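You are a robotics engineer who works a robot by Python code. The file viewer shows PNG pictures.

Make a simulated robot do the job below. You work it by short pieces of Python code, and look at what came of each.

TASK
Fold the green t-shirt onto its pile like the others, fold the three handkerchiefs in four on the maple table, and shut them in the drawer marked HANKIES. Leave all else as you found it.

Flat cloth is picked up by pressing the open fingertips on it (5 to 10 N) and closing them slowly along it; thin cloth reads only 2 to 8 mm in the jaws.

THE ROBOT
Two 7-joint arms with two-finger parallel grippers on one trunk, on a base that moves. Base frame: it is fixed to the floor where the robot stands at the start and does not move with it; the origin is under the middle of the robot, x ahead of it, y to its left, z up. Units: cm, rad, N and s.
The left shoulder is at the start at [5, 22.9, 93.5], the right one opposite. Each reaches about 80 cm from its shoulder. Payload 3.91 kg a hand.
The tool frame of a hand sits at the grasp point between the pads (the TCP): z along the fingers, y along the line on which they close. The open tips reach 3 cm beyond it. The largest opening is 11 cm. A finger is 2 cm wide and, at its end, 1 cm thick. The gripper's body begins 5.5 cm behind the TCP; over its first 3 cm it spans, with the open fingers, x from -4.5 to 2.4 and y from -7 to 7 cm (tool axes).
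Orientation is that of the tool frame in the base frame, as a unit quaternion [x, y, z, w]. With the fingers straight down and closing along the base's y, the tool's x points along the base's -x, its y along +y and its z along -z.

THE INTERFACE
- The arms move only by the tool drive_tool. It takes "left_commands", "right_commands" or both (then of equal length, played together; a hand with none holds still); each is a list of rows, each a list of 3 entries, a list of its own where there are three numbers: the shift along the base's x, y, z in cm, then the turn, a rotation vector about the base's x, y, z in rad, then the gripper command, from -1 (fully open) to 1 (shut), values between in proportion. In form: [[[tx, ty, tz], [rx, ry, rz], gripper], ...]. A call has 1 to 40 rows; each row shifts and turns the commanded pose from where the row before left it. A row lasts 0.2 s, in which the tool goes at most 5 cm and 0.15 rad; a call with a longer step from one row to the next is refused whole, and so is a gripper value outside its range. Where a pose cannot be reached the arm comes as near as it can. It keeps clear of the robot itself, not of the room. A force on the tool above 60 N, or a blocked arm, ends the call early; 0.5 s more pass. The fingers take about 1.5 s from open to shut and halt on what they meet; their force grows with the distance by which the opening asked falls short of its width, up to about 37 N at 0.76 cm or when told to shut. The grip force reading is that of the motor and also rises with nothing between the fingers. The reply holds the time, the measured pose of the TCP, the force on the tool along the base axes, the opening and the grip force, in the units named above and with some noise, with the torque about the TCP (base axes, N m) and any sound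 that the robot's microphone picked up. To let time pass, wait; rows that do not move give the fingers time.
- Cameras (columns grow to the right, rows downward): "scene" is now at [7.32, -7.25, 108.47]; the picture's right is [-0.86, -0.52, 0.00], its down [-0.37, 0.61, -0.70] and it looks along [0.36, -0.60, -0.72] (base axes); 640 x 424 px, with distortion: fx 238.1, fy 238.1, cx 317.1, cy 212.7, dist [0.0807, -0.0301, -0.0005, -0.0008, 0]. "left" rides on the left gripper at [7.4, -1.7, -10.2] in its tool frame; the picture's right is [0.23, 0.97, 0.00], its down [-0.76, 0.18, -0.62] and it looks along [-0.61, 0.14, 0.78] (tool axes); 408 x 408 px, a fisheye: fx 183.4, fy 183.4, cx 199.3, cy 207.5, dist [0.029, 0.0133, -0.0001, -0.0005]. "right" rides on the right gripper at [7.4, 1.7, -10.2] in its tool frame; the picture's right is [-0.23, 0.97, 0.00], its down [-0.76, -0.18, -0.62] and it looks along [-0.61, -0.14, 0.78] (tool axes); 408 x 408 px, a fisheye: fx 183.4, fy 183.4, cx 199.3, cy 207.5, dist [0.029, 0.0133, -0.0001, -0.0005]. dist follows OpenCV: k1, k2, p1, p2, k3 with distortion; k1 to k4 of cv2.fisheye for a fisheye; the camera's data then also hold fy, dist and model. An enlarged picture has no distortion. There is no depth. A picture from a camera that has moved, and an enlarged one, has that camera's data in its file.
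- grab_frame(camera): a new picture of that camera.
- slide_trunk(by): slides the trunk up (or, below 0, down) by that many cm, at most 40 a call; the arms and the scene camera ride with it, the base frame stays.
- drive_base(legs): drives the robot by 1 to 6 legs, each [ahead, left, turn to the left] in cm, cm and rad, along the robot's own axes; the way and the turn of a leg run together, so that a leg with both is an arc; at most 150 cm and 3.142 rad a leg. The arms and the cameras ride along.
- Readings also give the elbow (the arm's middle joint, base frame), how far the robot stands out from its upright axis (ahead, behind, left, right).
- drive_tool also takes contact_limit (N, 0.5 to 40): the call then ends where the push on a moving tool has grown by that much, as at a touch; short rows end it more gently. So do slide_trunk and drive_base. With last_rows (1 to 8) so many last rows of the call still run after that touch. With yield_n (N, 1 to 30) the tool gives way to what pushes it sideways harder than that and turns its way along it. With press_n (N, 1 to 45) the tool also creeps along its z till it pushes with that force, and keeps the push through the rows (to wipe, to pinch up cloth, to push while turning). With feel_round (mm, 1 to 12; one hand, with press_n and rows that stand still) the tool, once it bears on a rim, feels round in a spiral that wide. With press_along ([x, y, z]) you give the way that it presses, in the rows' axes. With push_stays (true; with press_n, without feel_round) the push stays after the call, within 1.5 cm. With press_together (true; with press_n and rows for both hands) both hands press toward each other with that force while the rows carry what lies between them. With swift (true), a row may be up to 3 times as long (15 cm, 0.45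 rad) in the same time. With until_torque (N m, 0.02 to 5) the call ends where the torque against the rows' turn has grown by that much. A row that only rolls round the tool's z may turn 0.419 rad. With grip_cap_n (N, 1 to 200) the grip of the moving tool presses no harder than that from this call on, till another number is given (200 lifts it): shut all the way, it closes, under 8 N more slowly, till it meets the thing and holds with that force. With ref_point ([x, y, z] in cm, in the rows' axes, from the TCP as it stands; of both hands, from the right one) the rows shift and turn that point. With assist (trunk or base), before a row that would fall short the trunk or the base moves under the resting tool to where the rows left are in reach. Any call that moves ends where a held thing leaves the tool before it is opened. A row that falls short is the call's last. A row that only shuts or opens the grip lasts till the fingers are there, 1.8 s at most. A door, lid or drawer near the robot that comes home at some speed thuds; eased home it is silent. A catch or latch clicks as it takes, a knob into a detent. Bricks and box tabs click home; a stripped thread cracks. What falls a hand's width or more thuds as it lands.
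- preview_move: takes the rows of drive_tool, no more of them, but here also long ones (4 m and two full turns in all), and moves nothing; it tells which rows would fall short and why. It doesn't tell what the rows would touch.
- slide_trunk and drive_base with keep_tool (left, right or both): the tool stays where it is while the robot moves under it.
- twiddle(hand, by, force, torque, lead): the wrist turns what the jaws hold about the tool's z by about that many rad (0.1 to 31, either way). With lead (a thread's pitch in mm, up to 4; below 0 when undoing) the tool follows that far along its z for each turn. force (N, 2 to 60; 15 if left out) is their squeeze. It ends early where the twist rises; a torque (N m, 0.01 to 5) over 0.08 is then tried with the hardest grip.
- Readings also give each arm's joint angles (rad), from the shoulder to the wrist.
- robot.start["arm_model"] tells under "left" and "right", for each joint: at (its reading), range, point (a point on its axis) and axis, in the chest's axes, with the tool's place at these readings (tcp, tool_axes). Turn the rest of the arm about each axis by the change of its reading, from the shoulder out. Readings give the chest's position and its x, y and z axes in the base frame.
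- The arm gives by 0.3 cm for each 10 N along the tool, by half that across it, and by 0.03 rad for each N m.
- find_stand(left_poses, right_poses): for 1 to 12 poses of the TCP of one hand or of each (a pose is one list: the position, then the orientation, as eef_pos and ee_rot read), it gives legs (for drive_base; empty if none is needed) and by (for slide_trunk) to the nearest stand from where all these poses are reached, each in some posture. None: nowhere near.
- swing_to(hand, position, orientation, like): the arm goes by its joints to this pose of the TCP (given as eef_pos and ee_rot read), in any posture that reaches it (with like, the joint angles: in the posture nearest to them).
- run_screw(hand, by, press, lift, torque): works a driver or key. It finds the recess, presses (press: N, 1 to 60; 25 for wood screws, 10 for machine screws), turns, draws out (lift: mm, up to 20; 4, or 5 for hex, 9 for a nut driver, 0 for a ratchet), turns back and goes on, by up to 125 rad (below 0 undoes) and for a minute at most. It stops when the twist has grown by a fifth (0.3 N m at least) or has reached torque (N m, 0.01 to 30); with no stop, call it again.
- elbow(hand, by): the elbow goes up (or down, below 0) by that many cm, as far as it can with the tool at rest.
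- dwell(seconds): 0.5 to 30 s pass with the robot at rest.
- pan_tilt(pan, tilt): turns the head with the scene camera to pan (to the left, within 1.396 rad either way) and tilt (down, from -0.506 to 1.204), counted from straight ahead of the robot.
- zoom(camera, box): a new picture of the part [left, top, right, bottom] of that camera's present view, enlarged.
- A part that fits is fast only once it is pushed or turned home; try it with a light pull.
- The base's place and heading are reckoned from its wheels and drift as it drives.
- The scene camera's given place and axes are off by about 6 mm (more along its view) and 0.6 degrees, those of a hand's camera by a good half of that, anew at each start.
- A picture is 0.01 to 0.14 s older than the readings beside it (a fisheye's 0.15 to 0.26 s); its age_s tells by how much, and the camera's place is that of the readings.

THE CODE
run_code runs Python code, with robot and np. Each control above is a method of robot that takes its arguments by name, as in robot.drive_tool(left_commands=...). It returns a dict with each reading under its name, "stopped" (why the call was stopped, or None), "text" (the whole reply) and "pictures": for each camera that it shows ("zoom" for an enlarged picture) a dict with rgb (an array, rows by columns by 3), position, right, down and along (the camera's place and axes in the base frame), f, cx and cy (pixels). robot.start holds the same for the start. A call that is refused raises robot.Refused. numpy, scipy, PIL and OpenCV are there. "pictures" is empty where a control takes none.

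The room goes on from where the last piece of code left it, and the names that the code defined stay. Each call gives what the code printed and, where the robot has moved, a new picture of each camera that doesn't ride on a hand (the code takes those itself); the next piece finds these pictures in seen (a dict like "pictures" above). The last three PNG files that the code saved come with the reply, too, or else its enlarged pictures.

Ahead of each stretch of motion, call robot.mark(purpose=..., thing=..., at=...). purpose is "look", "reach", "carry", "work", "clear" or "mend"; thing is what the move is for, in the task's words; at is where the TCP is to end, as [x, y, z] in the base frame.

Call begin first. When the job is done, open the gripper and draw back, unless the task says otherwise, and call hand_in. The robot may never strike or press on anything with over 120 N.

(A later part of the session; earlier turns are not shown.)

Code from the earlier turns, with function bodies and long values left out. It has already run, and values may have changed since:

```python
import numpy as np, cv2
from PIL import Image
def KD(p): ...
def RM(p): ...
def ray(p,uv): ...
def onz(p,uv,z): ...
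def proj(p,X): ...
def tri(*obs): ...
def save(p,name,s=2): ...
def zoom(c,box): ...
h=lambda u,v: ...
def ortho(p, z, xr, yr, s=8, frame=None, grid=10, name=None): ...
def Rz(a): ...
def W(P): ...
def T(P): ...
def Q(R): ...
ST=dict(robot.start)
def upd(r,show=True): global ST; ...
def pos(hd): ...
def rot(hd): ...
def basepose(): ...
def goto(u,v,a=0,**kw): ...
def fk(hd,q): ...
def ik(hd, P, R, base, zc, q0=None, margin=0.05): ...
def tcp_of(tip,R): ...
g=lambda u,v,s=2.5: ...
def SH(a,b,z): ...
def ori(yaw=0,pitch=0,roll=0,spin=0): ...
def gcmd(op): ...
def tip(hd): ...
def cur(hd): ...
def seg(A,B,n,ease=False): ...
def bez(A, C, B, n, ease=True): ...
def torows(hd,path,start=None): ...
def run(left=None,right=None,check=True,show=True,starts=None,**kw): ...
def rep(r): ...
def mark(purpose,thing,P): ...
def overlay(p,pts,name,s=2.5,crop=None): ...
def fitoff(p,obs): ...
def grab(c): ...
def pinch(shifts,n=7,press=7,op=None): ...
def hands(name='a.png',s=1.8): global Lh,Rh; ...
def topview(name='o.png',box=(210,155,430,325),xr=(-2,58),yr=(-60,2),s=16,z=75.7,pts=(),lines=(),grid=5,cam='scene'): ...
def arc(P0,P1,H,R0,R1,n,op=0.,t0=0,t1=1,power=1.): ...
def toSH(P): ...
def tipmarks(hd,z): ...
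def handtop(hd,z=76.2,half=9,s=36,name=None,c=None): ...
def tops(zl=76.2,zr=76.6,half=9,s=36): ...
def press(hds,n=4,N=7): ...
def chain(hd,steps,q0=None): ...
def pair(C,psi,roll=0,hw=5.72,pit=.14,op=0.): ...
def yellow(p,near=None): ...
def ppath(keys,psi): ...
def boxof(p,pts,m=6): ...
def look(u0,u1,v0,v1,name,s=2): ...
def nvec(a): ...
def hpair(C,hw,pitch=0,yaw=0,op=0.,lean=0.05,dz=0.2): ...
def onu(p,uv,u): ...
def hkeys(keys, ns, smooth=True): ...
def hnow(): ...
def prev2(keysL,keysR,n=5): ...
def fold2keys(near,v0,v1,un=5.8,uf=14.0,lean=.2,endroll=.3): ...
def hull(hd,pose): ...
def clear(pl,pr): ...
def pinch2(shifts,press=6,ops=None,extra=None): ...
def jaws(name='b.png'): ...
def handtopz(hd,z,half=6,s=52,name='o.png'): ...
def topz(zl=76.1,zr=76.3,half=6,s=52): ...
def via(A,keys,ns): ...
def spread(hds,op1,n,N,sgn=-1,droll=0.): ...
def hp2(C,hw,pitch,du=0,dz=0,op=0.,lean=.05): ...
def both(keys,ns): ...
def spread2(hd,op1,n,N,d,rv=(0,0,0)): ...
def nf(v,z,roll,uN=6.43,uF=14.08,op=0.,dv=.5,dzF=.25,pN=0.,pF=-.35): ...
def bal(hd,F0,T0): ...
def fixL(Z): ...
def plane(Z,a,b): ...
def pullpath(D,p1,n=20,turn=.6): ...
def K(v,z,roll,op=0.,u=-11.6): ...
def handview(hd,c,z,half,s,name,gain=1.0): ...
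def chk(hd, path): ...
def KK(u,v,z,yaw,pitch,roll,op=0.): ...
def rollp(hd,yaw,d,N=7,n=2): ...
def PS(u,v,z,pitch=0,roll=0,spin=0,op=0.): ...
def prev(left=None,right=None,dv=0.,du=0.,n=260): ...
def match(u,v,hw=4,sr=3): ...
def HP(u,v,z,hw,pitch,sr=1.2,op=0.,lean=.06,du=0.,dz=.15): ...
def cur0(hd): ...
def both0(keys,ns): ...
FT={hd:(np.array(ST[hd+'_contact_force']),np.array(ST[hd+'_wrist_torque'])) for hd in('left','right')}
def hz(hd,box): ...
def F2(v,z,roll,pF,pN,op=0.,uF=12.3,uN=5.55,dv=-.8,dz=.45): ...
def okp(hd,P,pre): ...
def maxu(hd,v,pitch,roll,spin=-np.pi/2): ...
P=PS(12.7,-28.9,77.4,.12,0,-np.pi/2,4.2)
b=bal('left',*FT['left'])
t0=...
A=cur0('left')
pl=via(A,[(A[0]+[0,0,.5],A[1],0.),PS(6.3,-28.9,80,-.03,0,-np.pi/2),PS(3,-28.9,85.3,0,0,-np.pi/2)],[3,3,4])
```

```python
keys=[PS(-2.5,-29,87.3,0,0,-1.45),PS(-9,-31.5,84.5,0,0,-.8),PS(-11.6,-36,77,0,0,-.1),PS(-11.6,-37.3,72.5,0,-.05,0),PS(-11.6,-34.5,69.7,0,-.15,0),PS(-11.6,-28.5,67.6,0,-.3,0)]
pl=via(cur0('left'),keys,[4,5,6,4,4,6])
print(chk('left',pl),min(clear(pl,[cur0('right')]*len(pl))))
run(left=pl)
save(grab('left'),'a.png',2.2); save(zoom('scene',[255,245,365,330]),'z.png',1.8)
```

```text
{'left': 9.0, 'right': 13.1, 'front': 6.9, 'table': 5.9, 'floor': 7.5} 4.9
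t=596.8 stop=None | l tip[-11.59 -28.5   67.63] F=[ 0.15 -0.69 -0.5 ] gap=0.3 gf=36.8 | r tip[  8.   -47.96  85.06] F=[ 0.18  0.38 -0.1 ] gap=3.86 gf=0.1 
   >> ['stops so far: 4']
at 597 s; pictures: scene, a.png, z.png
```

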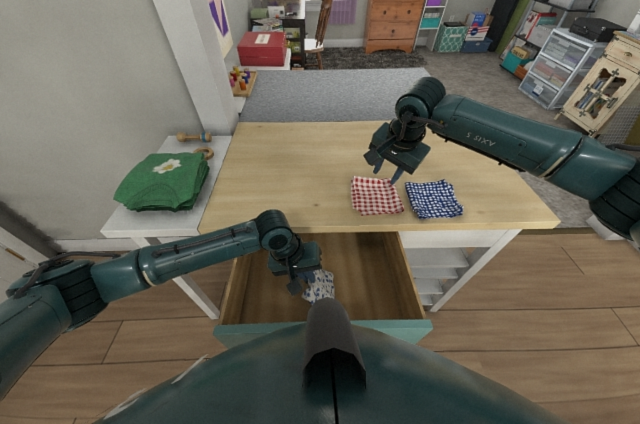

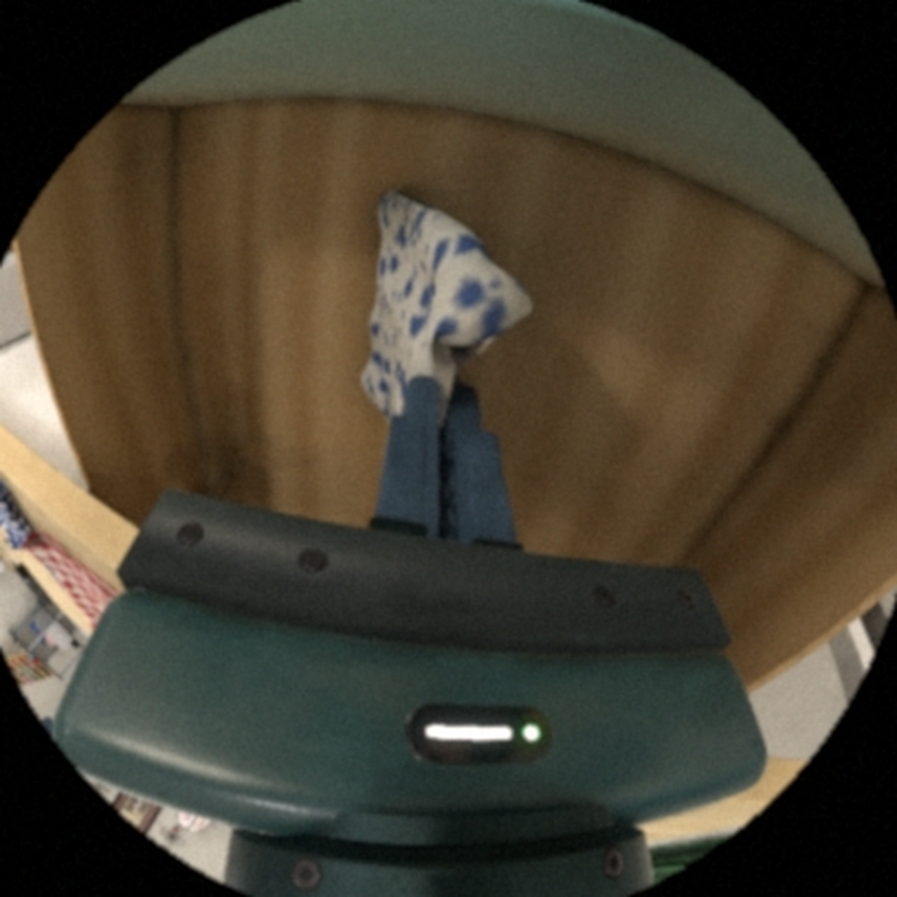

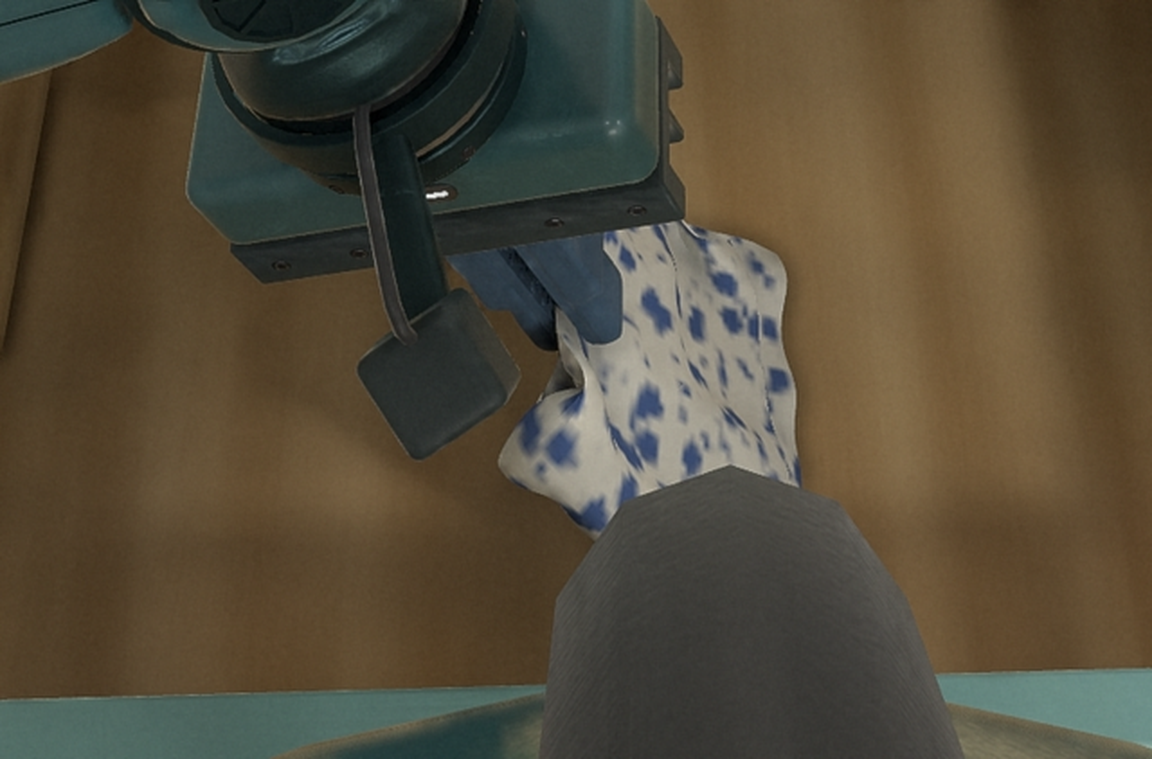

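```python
keys=[PS(-11.6,-24.8,64.3,0,-.33,0),PS(-11.6,-22.7,61.9,0,-.28,0),PS(-11.6,-20.5,61.6,0,-.13,0)]
pl=via(cur0('left'),keys,[5,4,4])
print(chk('left',pl))
run(left=pl)
save(grab('left'),'a.png',2.2); Z=topview('o.png',box=(240,245,400,335),xr=(-24,0),yr=(-55,-10),s=24,z=60,grid=5); Z=handview('left',(-11.5,-23),60.2,10,42,'z.png',1.3)
```

```text
{'left': 1.6, 'right': 21.2, 'front': 2.2, 'table': 5.9, 'floor': 1.7}
t=599.7 stop=None | l tip[-11.56 -20.56  61.6 ] F=[ 0.24 -0.66 -0.5 ] gap=0.3 gf=37.5 | r tip[  8.   -47.96  85.06] F=[ 0.43  0.58 -0.1 ] gap=3.86 gf=0.0 
   >> ['stops so far: 4']
at 600 s; pictures: scene, a.png, o.png, z.png
```

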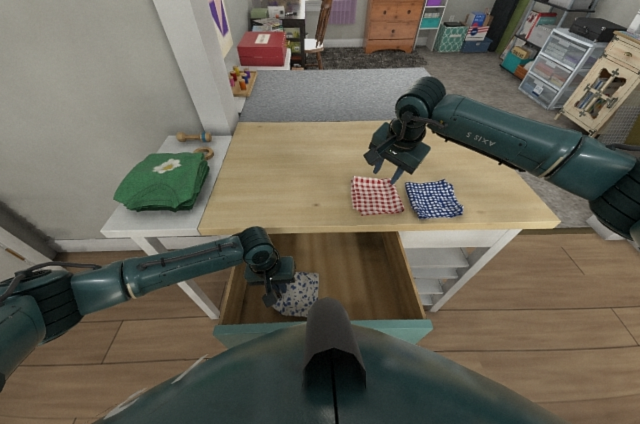

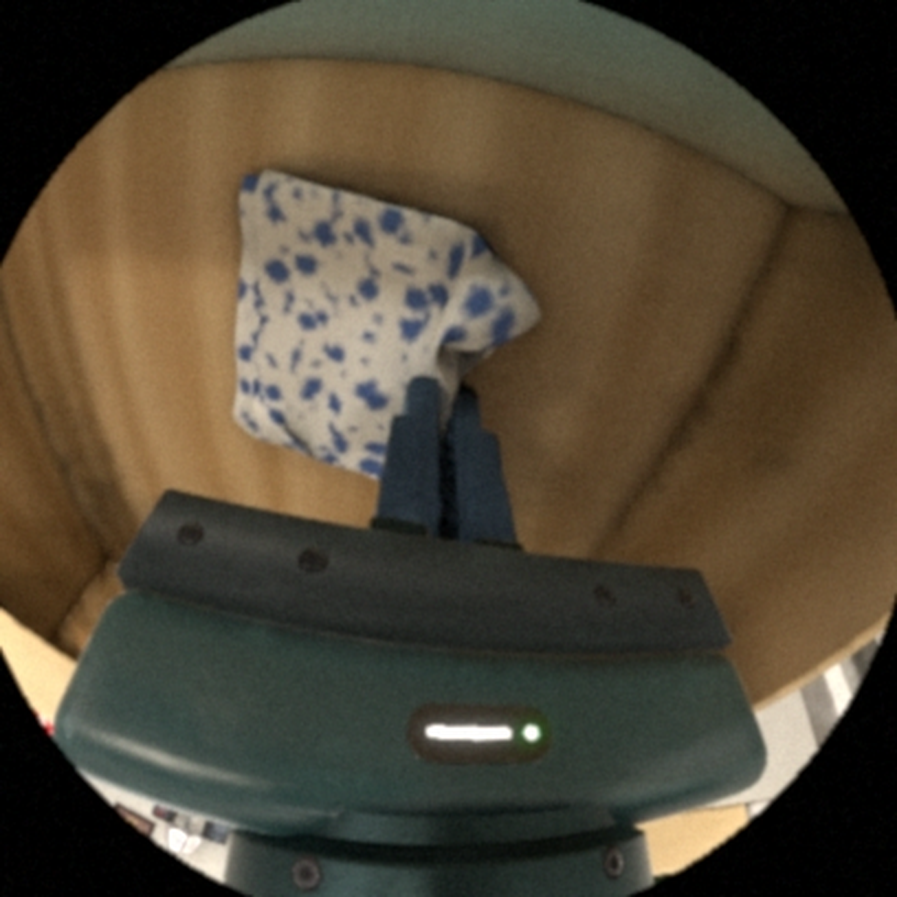

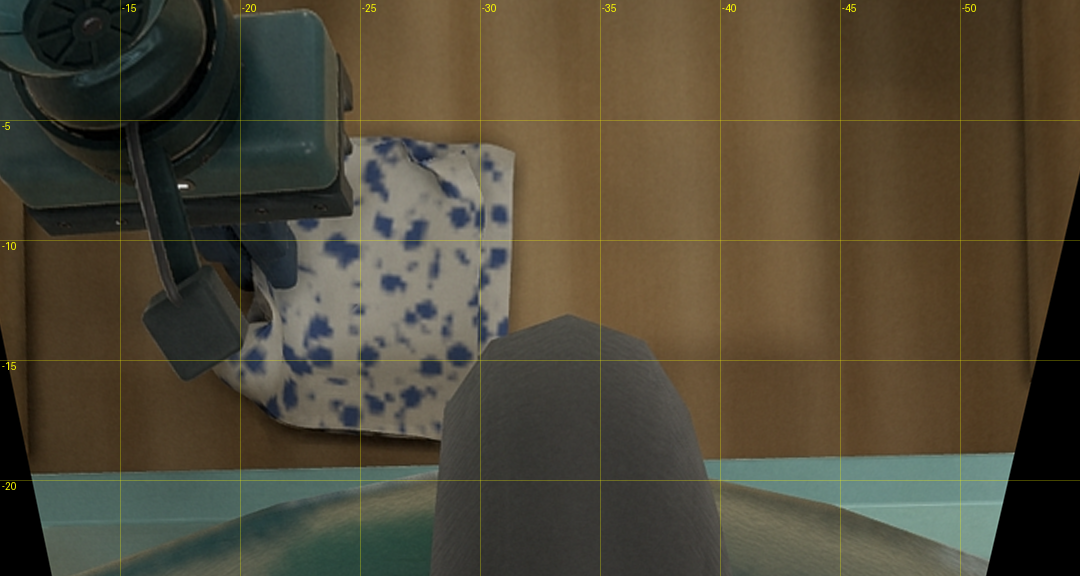

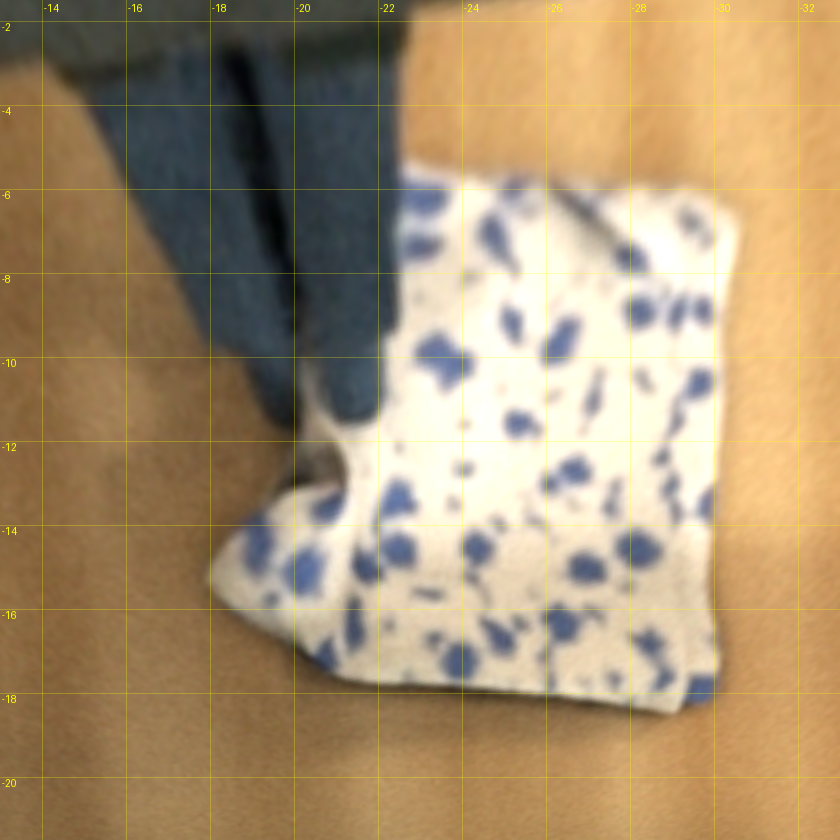

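```python
keys=[PS(-11.6,-19.9,61.8,0,-.08,0,1.6),PS(-11.6,-17.9,62.7,0,.08,0,3.0),PS(-11.6,-16.3,64.8,0,.15,0,3.2),PS(-12,-14.5,74,.05,.05,0,3.2),PS(-13,-6,84,.2,-.1,0,3.2)]
pl=via(cur0('left'),keys,[3,3,3,4,5])
PR=PS(15.2,-47.7,80.2,.11,0,-np.pi/2,4.6)
pr=[cur0('right')]*6+via(cur0('right'),[PS(13,-47.8,83,.15,0,-1.35,4.6),PR],[7,5])
print(chk('left',pl),min(clear(pl,pr)))
mark('clear','white handkerchief',pl[-1][0])
run(left=pl,right=pr)
Z=topview('o.png',box=(240,245,400,335),xr=(-24,0),yr=(-55,-10),s=24,z=60,grid=5)
Image.fromarray(handtopz('right',76.5,8,50)).save('r.png'); save(zoom('right',[100,40,270,210]),'z.png',2)
```

```text
{'left': 1.1, 'right': 26.0, 'front': 2.3, 'table': 5.9, 'floor': 1.7} 18.5
t=603.8 stop=None | l tip[-13.08  -6.01  83.98] F=[ 0.52 -0.55 -0.5 ] gap=3.3 gf=0.0 | r tip[ 15.2  -47.71  80.21] F=[-0.15  0.69  0.  ] gap=4.46 gf=0.0 
   >> ['stops so far: 4']
at 604 s; pictures: scene, o.png, r.png, z.png
```

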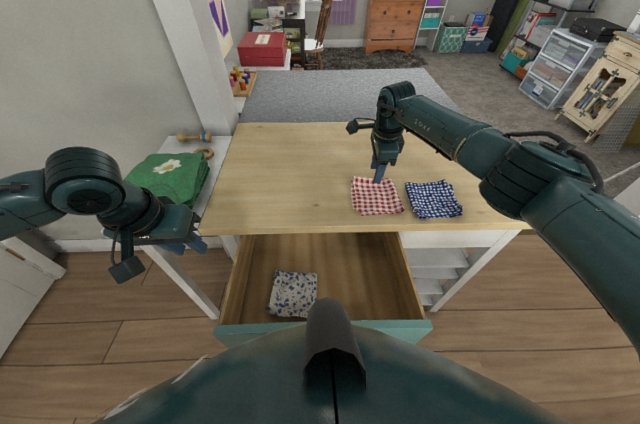

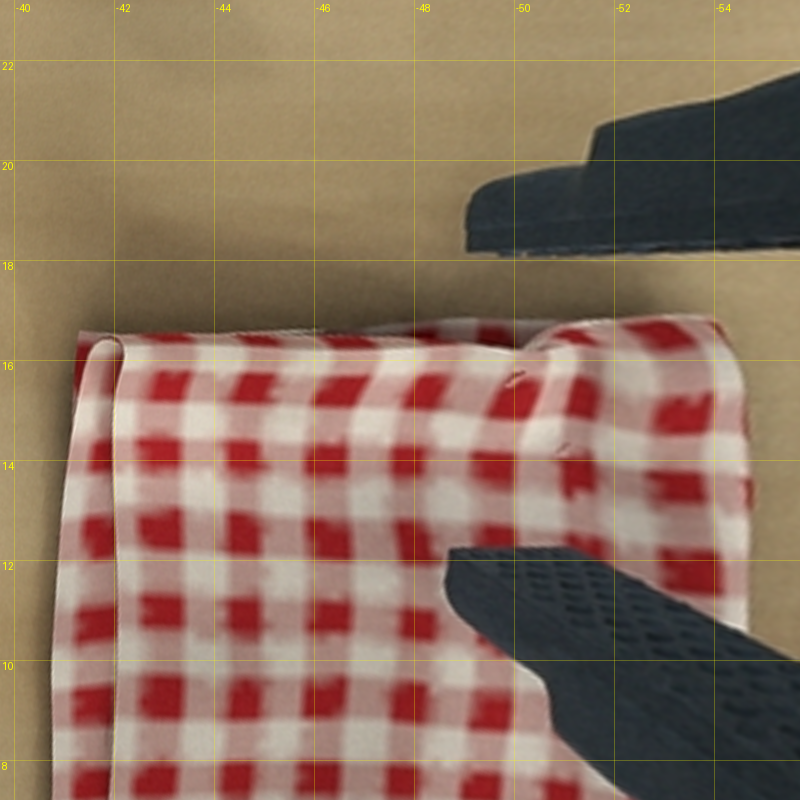

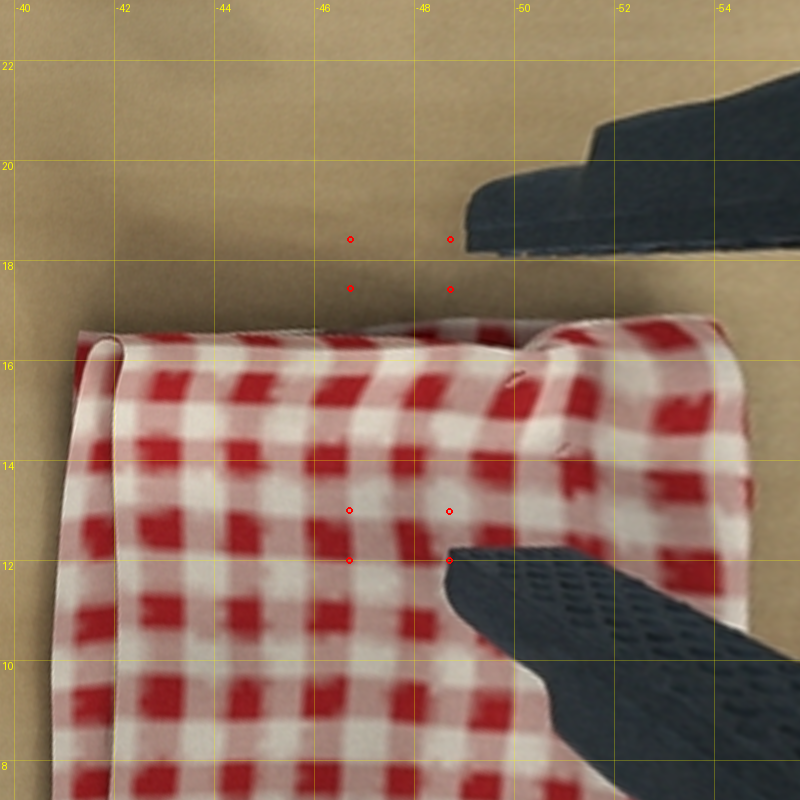

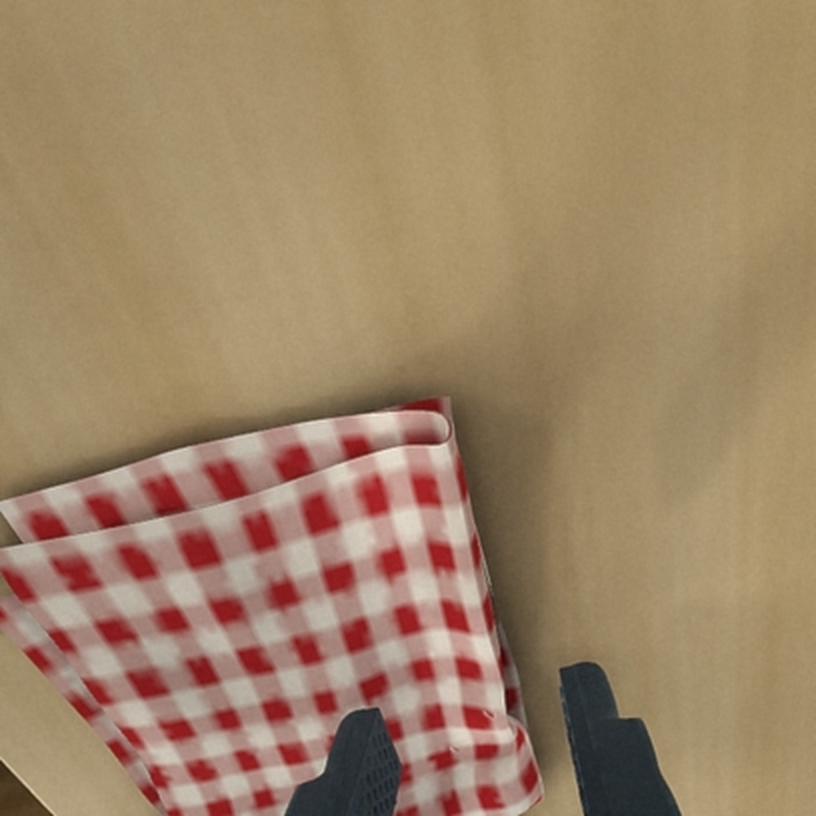

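```python
def grip_far(hd,u,v,u2,p0,op=4.2,roll=0.):
    P=PS(u,v,77.45,p0,roll,-np.pi/2,op)
    run(**{hd:seg(cur0(hd),P,3,True)+[P,P]},show=False)
    FT[hd]=(np.array(ST[hd+'_contact_force']),np.array(ST[hd+'_wrist_torque']))
    press([hd],6,4); print(tip(hd),bal(hd,*FT[hd]))
    t0=tip(hd); n=max(3,int(abs(u-u2)*2.2))
    run(**{hd:seg(cur0(hd),PS(u2,v,t0[2]-.25,-.055,roll,-np.pi/2,op),n,True)},press_n=4,press_along=[0,0,-1],show=False)
    press([hd],3,7); print(tip(hd),bal(hd,*FT[hd]))
mark('reach','red handkerchief',(12.3,-47.7,76.2))
grip_far('right',15.6,-47.7,12.3,.11)
Image.fromarray(handtopz('right',76.4,8,50)).save('o.png'); save(zoom('scene',[335,160,425,225]),'z.png',1.8)
```

```text
t=606.3 stop=None | l tip[-13.    -5.99  84.01] F=[ 0.17 -0.47 -0.5 ] gap=3.3 gf=0.1 | r tip[ 15.56 -47.66  76.83] F=[0.33 0.55 3.8 ] gap=4.16 gf=0.0 
   >> ['stops so far: 4']
[ 15.56 -47.66  76.83] (3.5, array([-2.87, -2.31]))
t=609.1 stop=None | l tip[-13.04  -5.99  84.02] F=[ 0.14 -0.38 -0.5 ] gap=3.3 gf=0.0 | r tip[ 12.4  -47.66  76.43] F=[ 0.68 -0.39  7.7 ] gap=4.16 gf=0.0 
   >> ['stops so far: 4']
[ 12.4  -47.66  76.43] (7.4, array([ 2.18, -0.2 ]))
at 609 s; pictures: scene, o.png, z.png
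```

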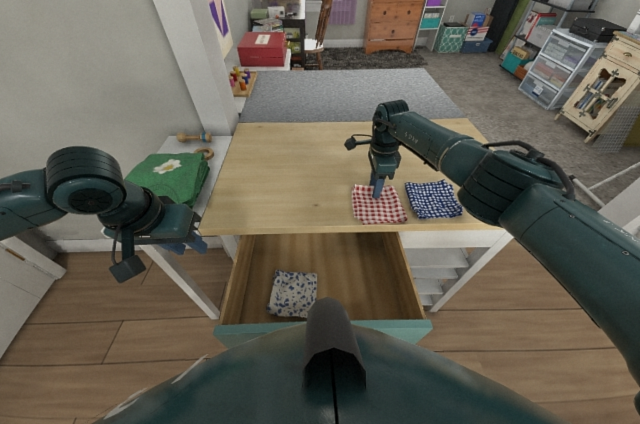

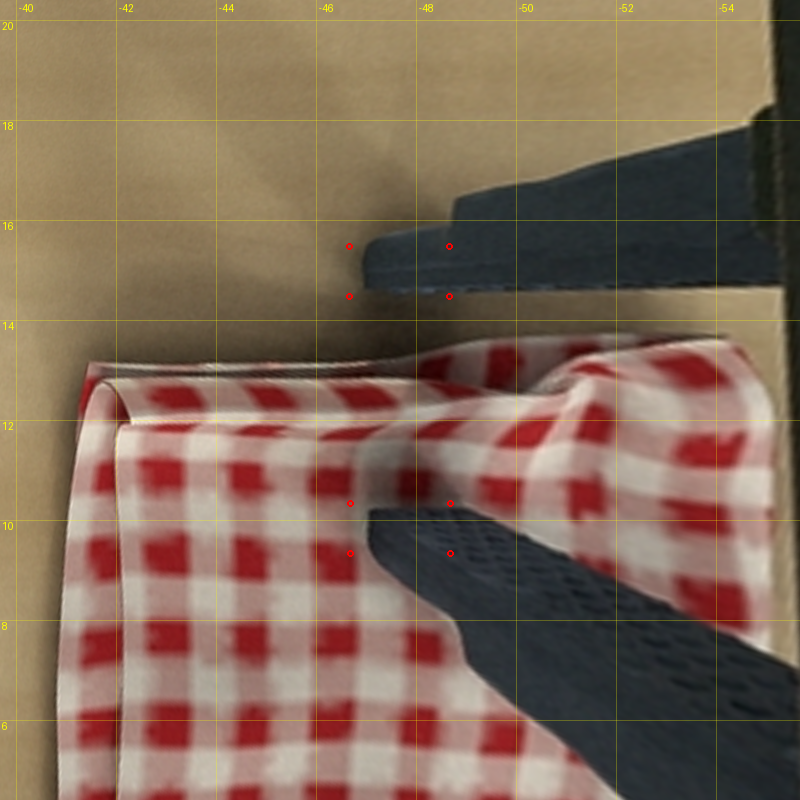

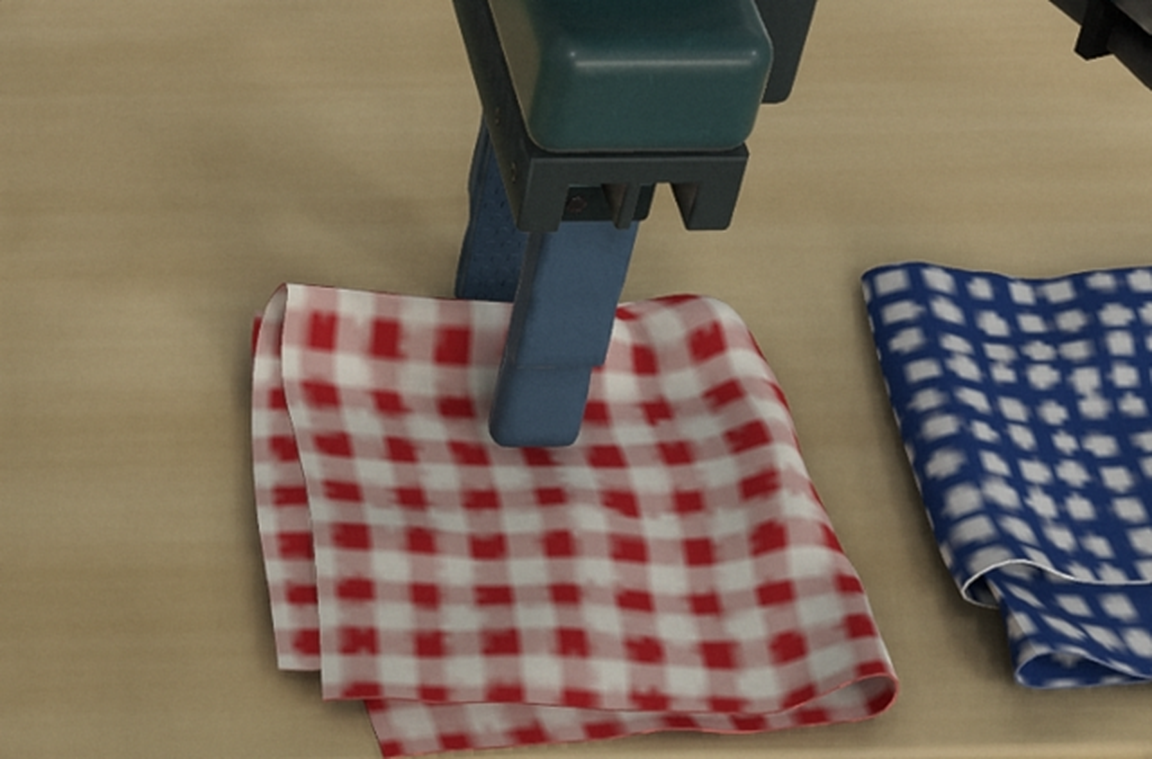

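```python
pinch({'right':(-1.95,0,0)},7,7); print(tip('right'),bal('right',*FT['right']))
save(zoom('right',[130,110,260,240]),'r.png',2); save(zoom('scene',[335,160,425,225]),'z0.png',1.8)
if ST['right_finger_gap']>.25:
    A=cur0('right')
    pr=via(A,[(A[0]+[0,0,.5],A[1],0.),PS(A[0][0]-.8,-47.7,80.2,-.03,0,-np.pi/2),PS(A[0][0]-4.2,-47.5,85.5,0,0,-np.pi/2)],[3,3,4])
    mark('carry','red handkerchief',(-11.6,-31,62.5))
    run(right=pr)
    hands('a.png'); save(zoom('scene',[335,150,425,225]),'z.png',1.8)
```

```text
t=611.0 stop=None | l tip[-13.02  -5.98  84.01] F=[ 0.08 -0.5  -0.6 ] gap=3.3 gf=0.0 | r tip[ 10.48 -47.61  76.43] F=[1.49 0.01 7.8 ] gap=0.69 gf=8.2 
   >> ['stops so far: 4']
[ 10.48 -47.61  76.43] (7.5, array([ 0.42, -0.74]))
t=613.5 stop=None | l tip[-12.99  -5.99  84.  ] F=[ 0.21 -0.56 -0.6 ] gap=3.3 gf=0.0 | r tip[  6.12 -47.61  85.18] F=[-0.11  0.6   0.2 ] gap=0.23 gf=37.0 
   >> ['stops so far: 4']
at 614 s; pictures: scene, z0.png, a.png, z.png
```

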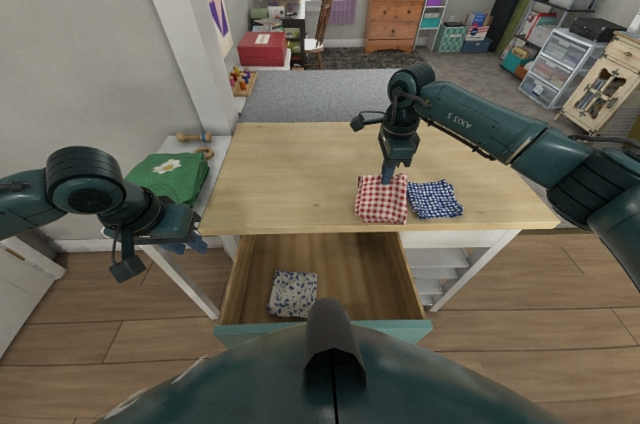

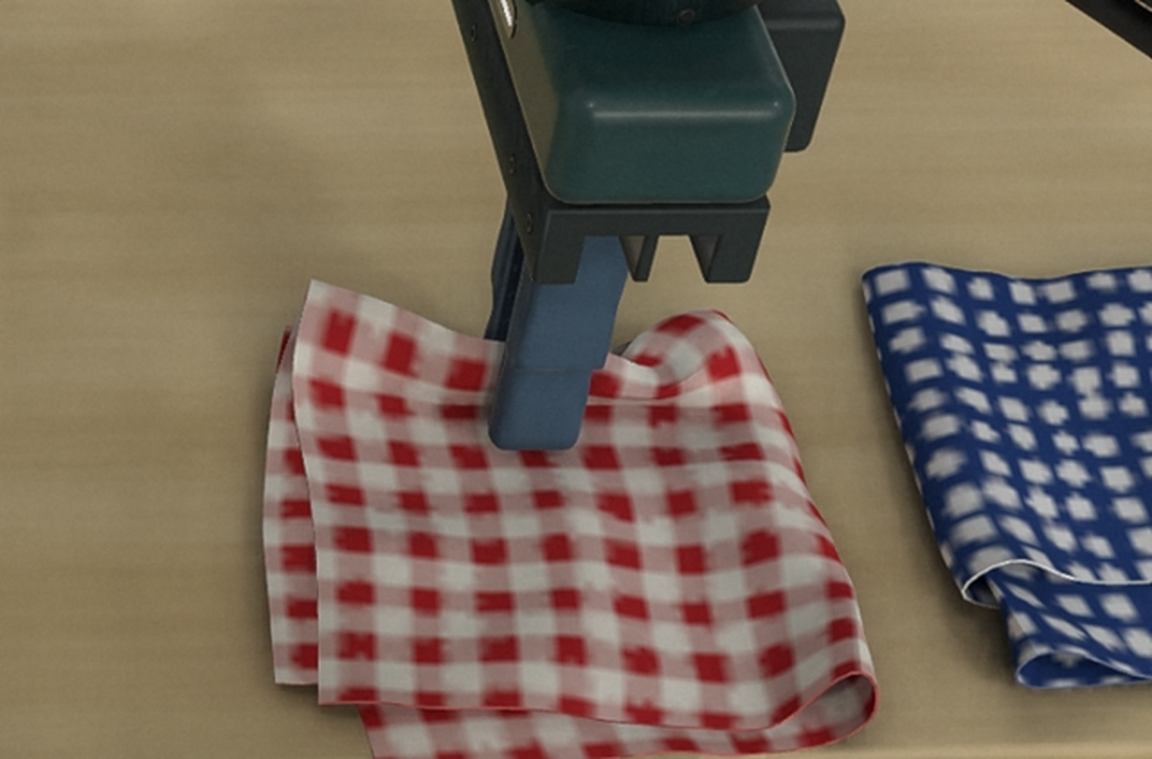

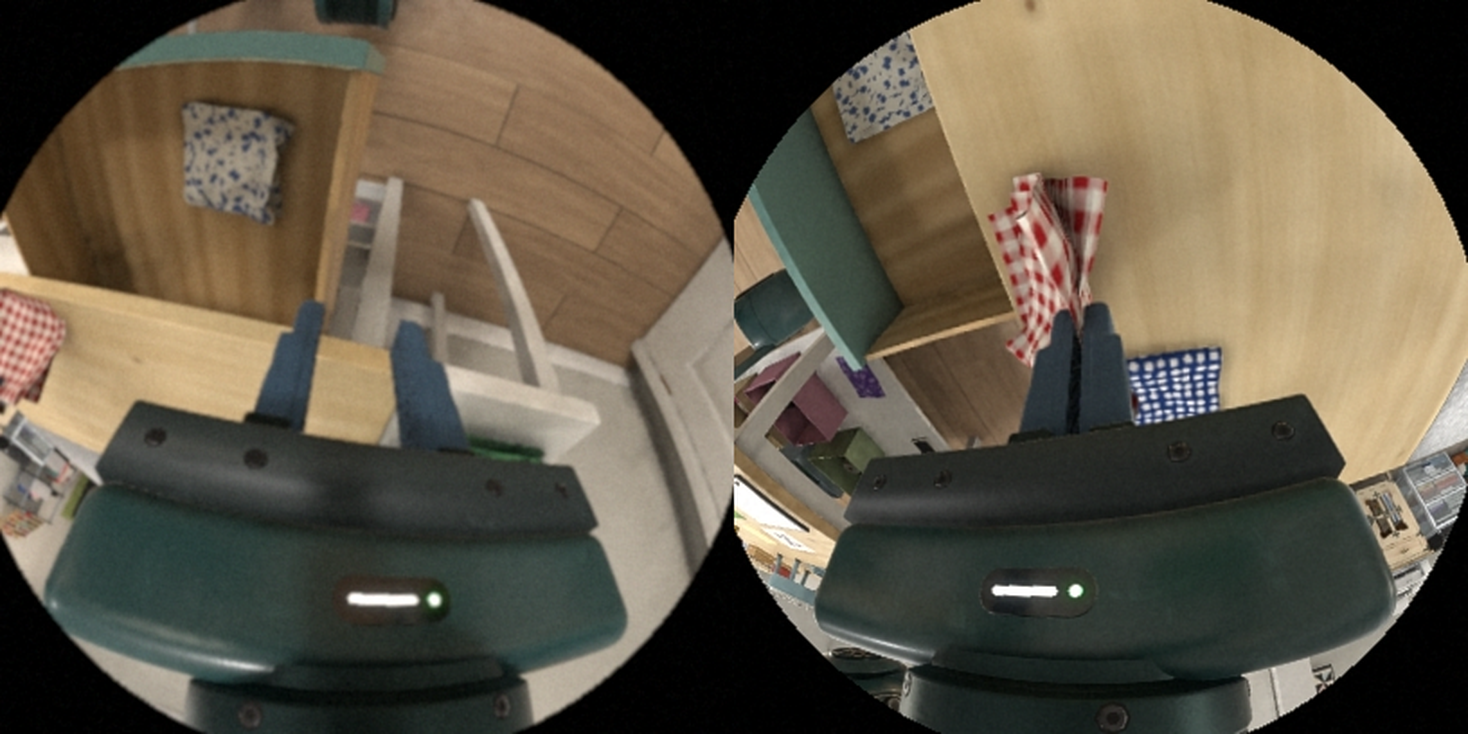

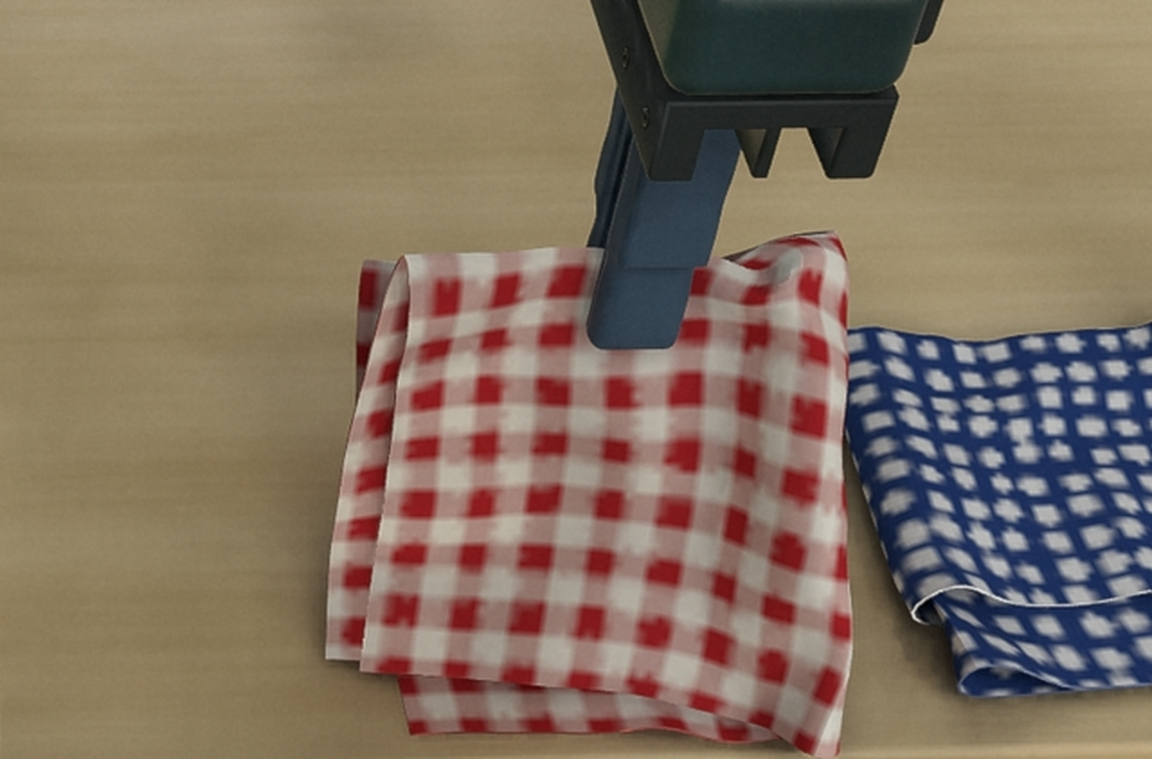

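```python
save(zoom('right',[120,80,240,200]),'r.png',2)
keys=[PS(-1.5,-46.5,88.3,0,0,-1.45),PS(-9,-45.5,85.5,0,0,-.8),PS(-11.6,-47,78,0,0,-.1),PS(-11.6,-47.8,73.3,0,-.05,0),PS(-11.6,-45,70.4,0,-.15,0),PS(-11.6,-38.3,68,0,-.3,0)]
pr=via(cur0('right'),keys,[4,5,6,4,4,6])
print(chk('right',pr),min(clear([cur0('left')]*len(pr),pr)))
run(right=pr)
hands('a.png'); save(zoom('scene',[290,245,400,330]),'z.png',1.8)
```

```text
{'left': 17.8, 'right': 4.8, 'front': 6.4, 'table': 5.9, 'floor': 7.9} 13.8
t=619.9 stop=None | l tip[-12.98  -6.    84.  ] F=[ 0.11 -0.6  -0.5 ] gap=3.3 gf=0.1 | r tip[-11.62 -38.22  67.97] F=[-0.56 -0.21 -0.6 ] gap=0.23 gf=36.8 
   >> ['stops so far: 4']
at 620 s; pictures: scene, r.png, a.png, z.png
```

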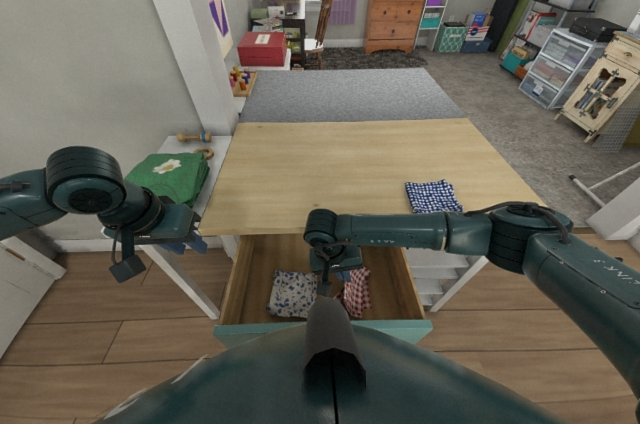

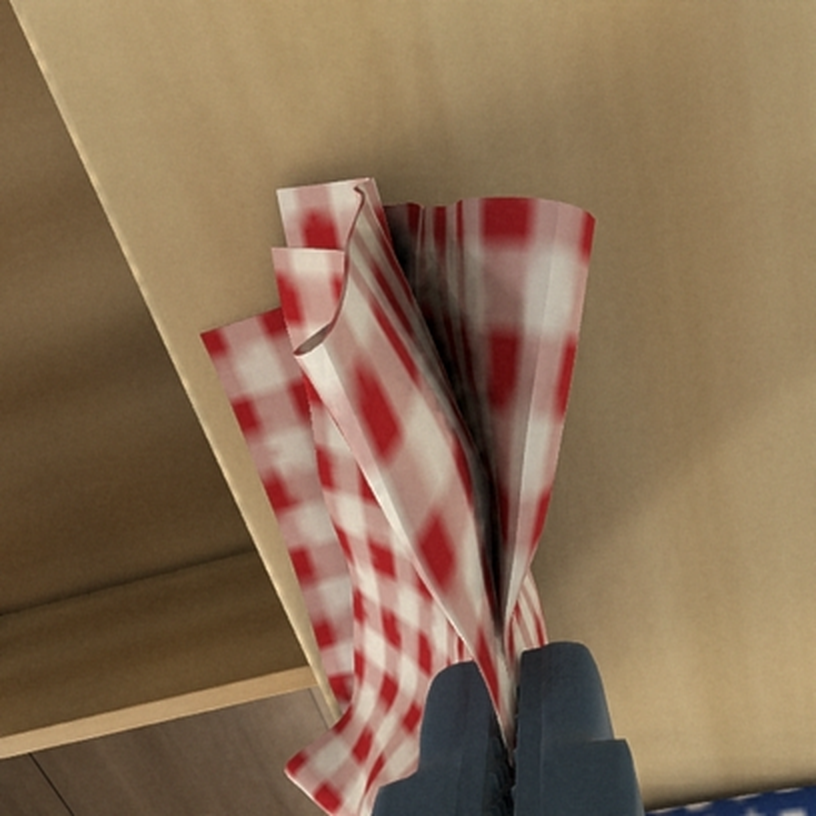

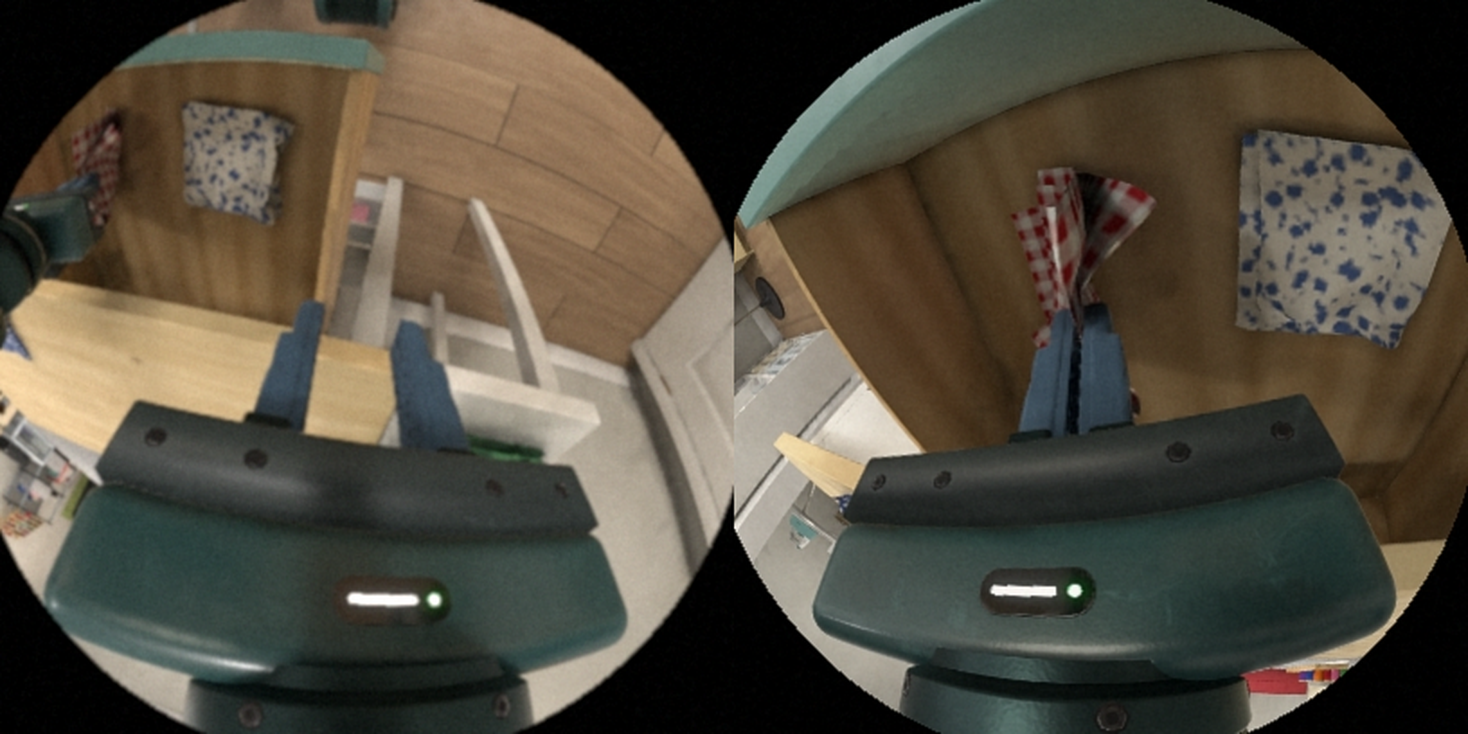

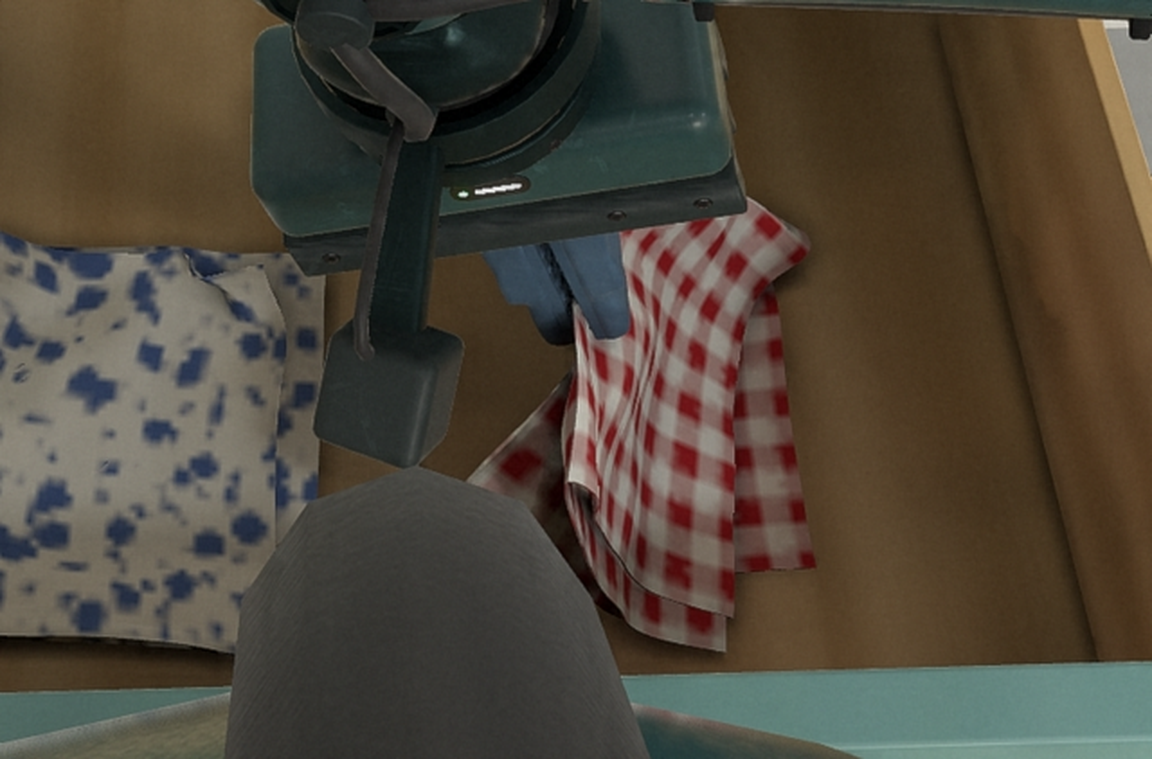

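```python
keys=[PS(-11.6,-34.8,64.8,0,-.45,0),PS(-11.6,-31.8,62.0,0,-.52,0)]
pr=via(cur0('right'),keys,[5,5])
print(chk('right',pr),min(clear([cur0('left')]*len(pr),pr)))
run(right=pr)
hands('a.png'); Z=handview('right',(-11.5,-35),60.2,11,40,'z.png',1.3)
```

```text
{'left': 7.1, 'right': 13.0, 'front': 1.9, 'table': 5.7, 'floor': 1.7} 6.4
t=622.4 stop=None | l tip[-12.98  -6.    84.  ] F=[ 0.11 -0.6  -0.5 ] gap=3.3 gf=0.0 | r tip[-11.57 -31.82  62.04] F=[-0.73 -0.91 -0.6 ] gap=0.23 gf=36.9 
   >> ['stops so far: 4']
at 622 s; pictures: scene, a.png, z.png
```

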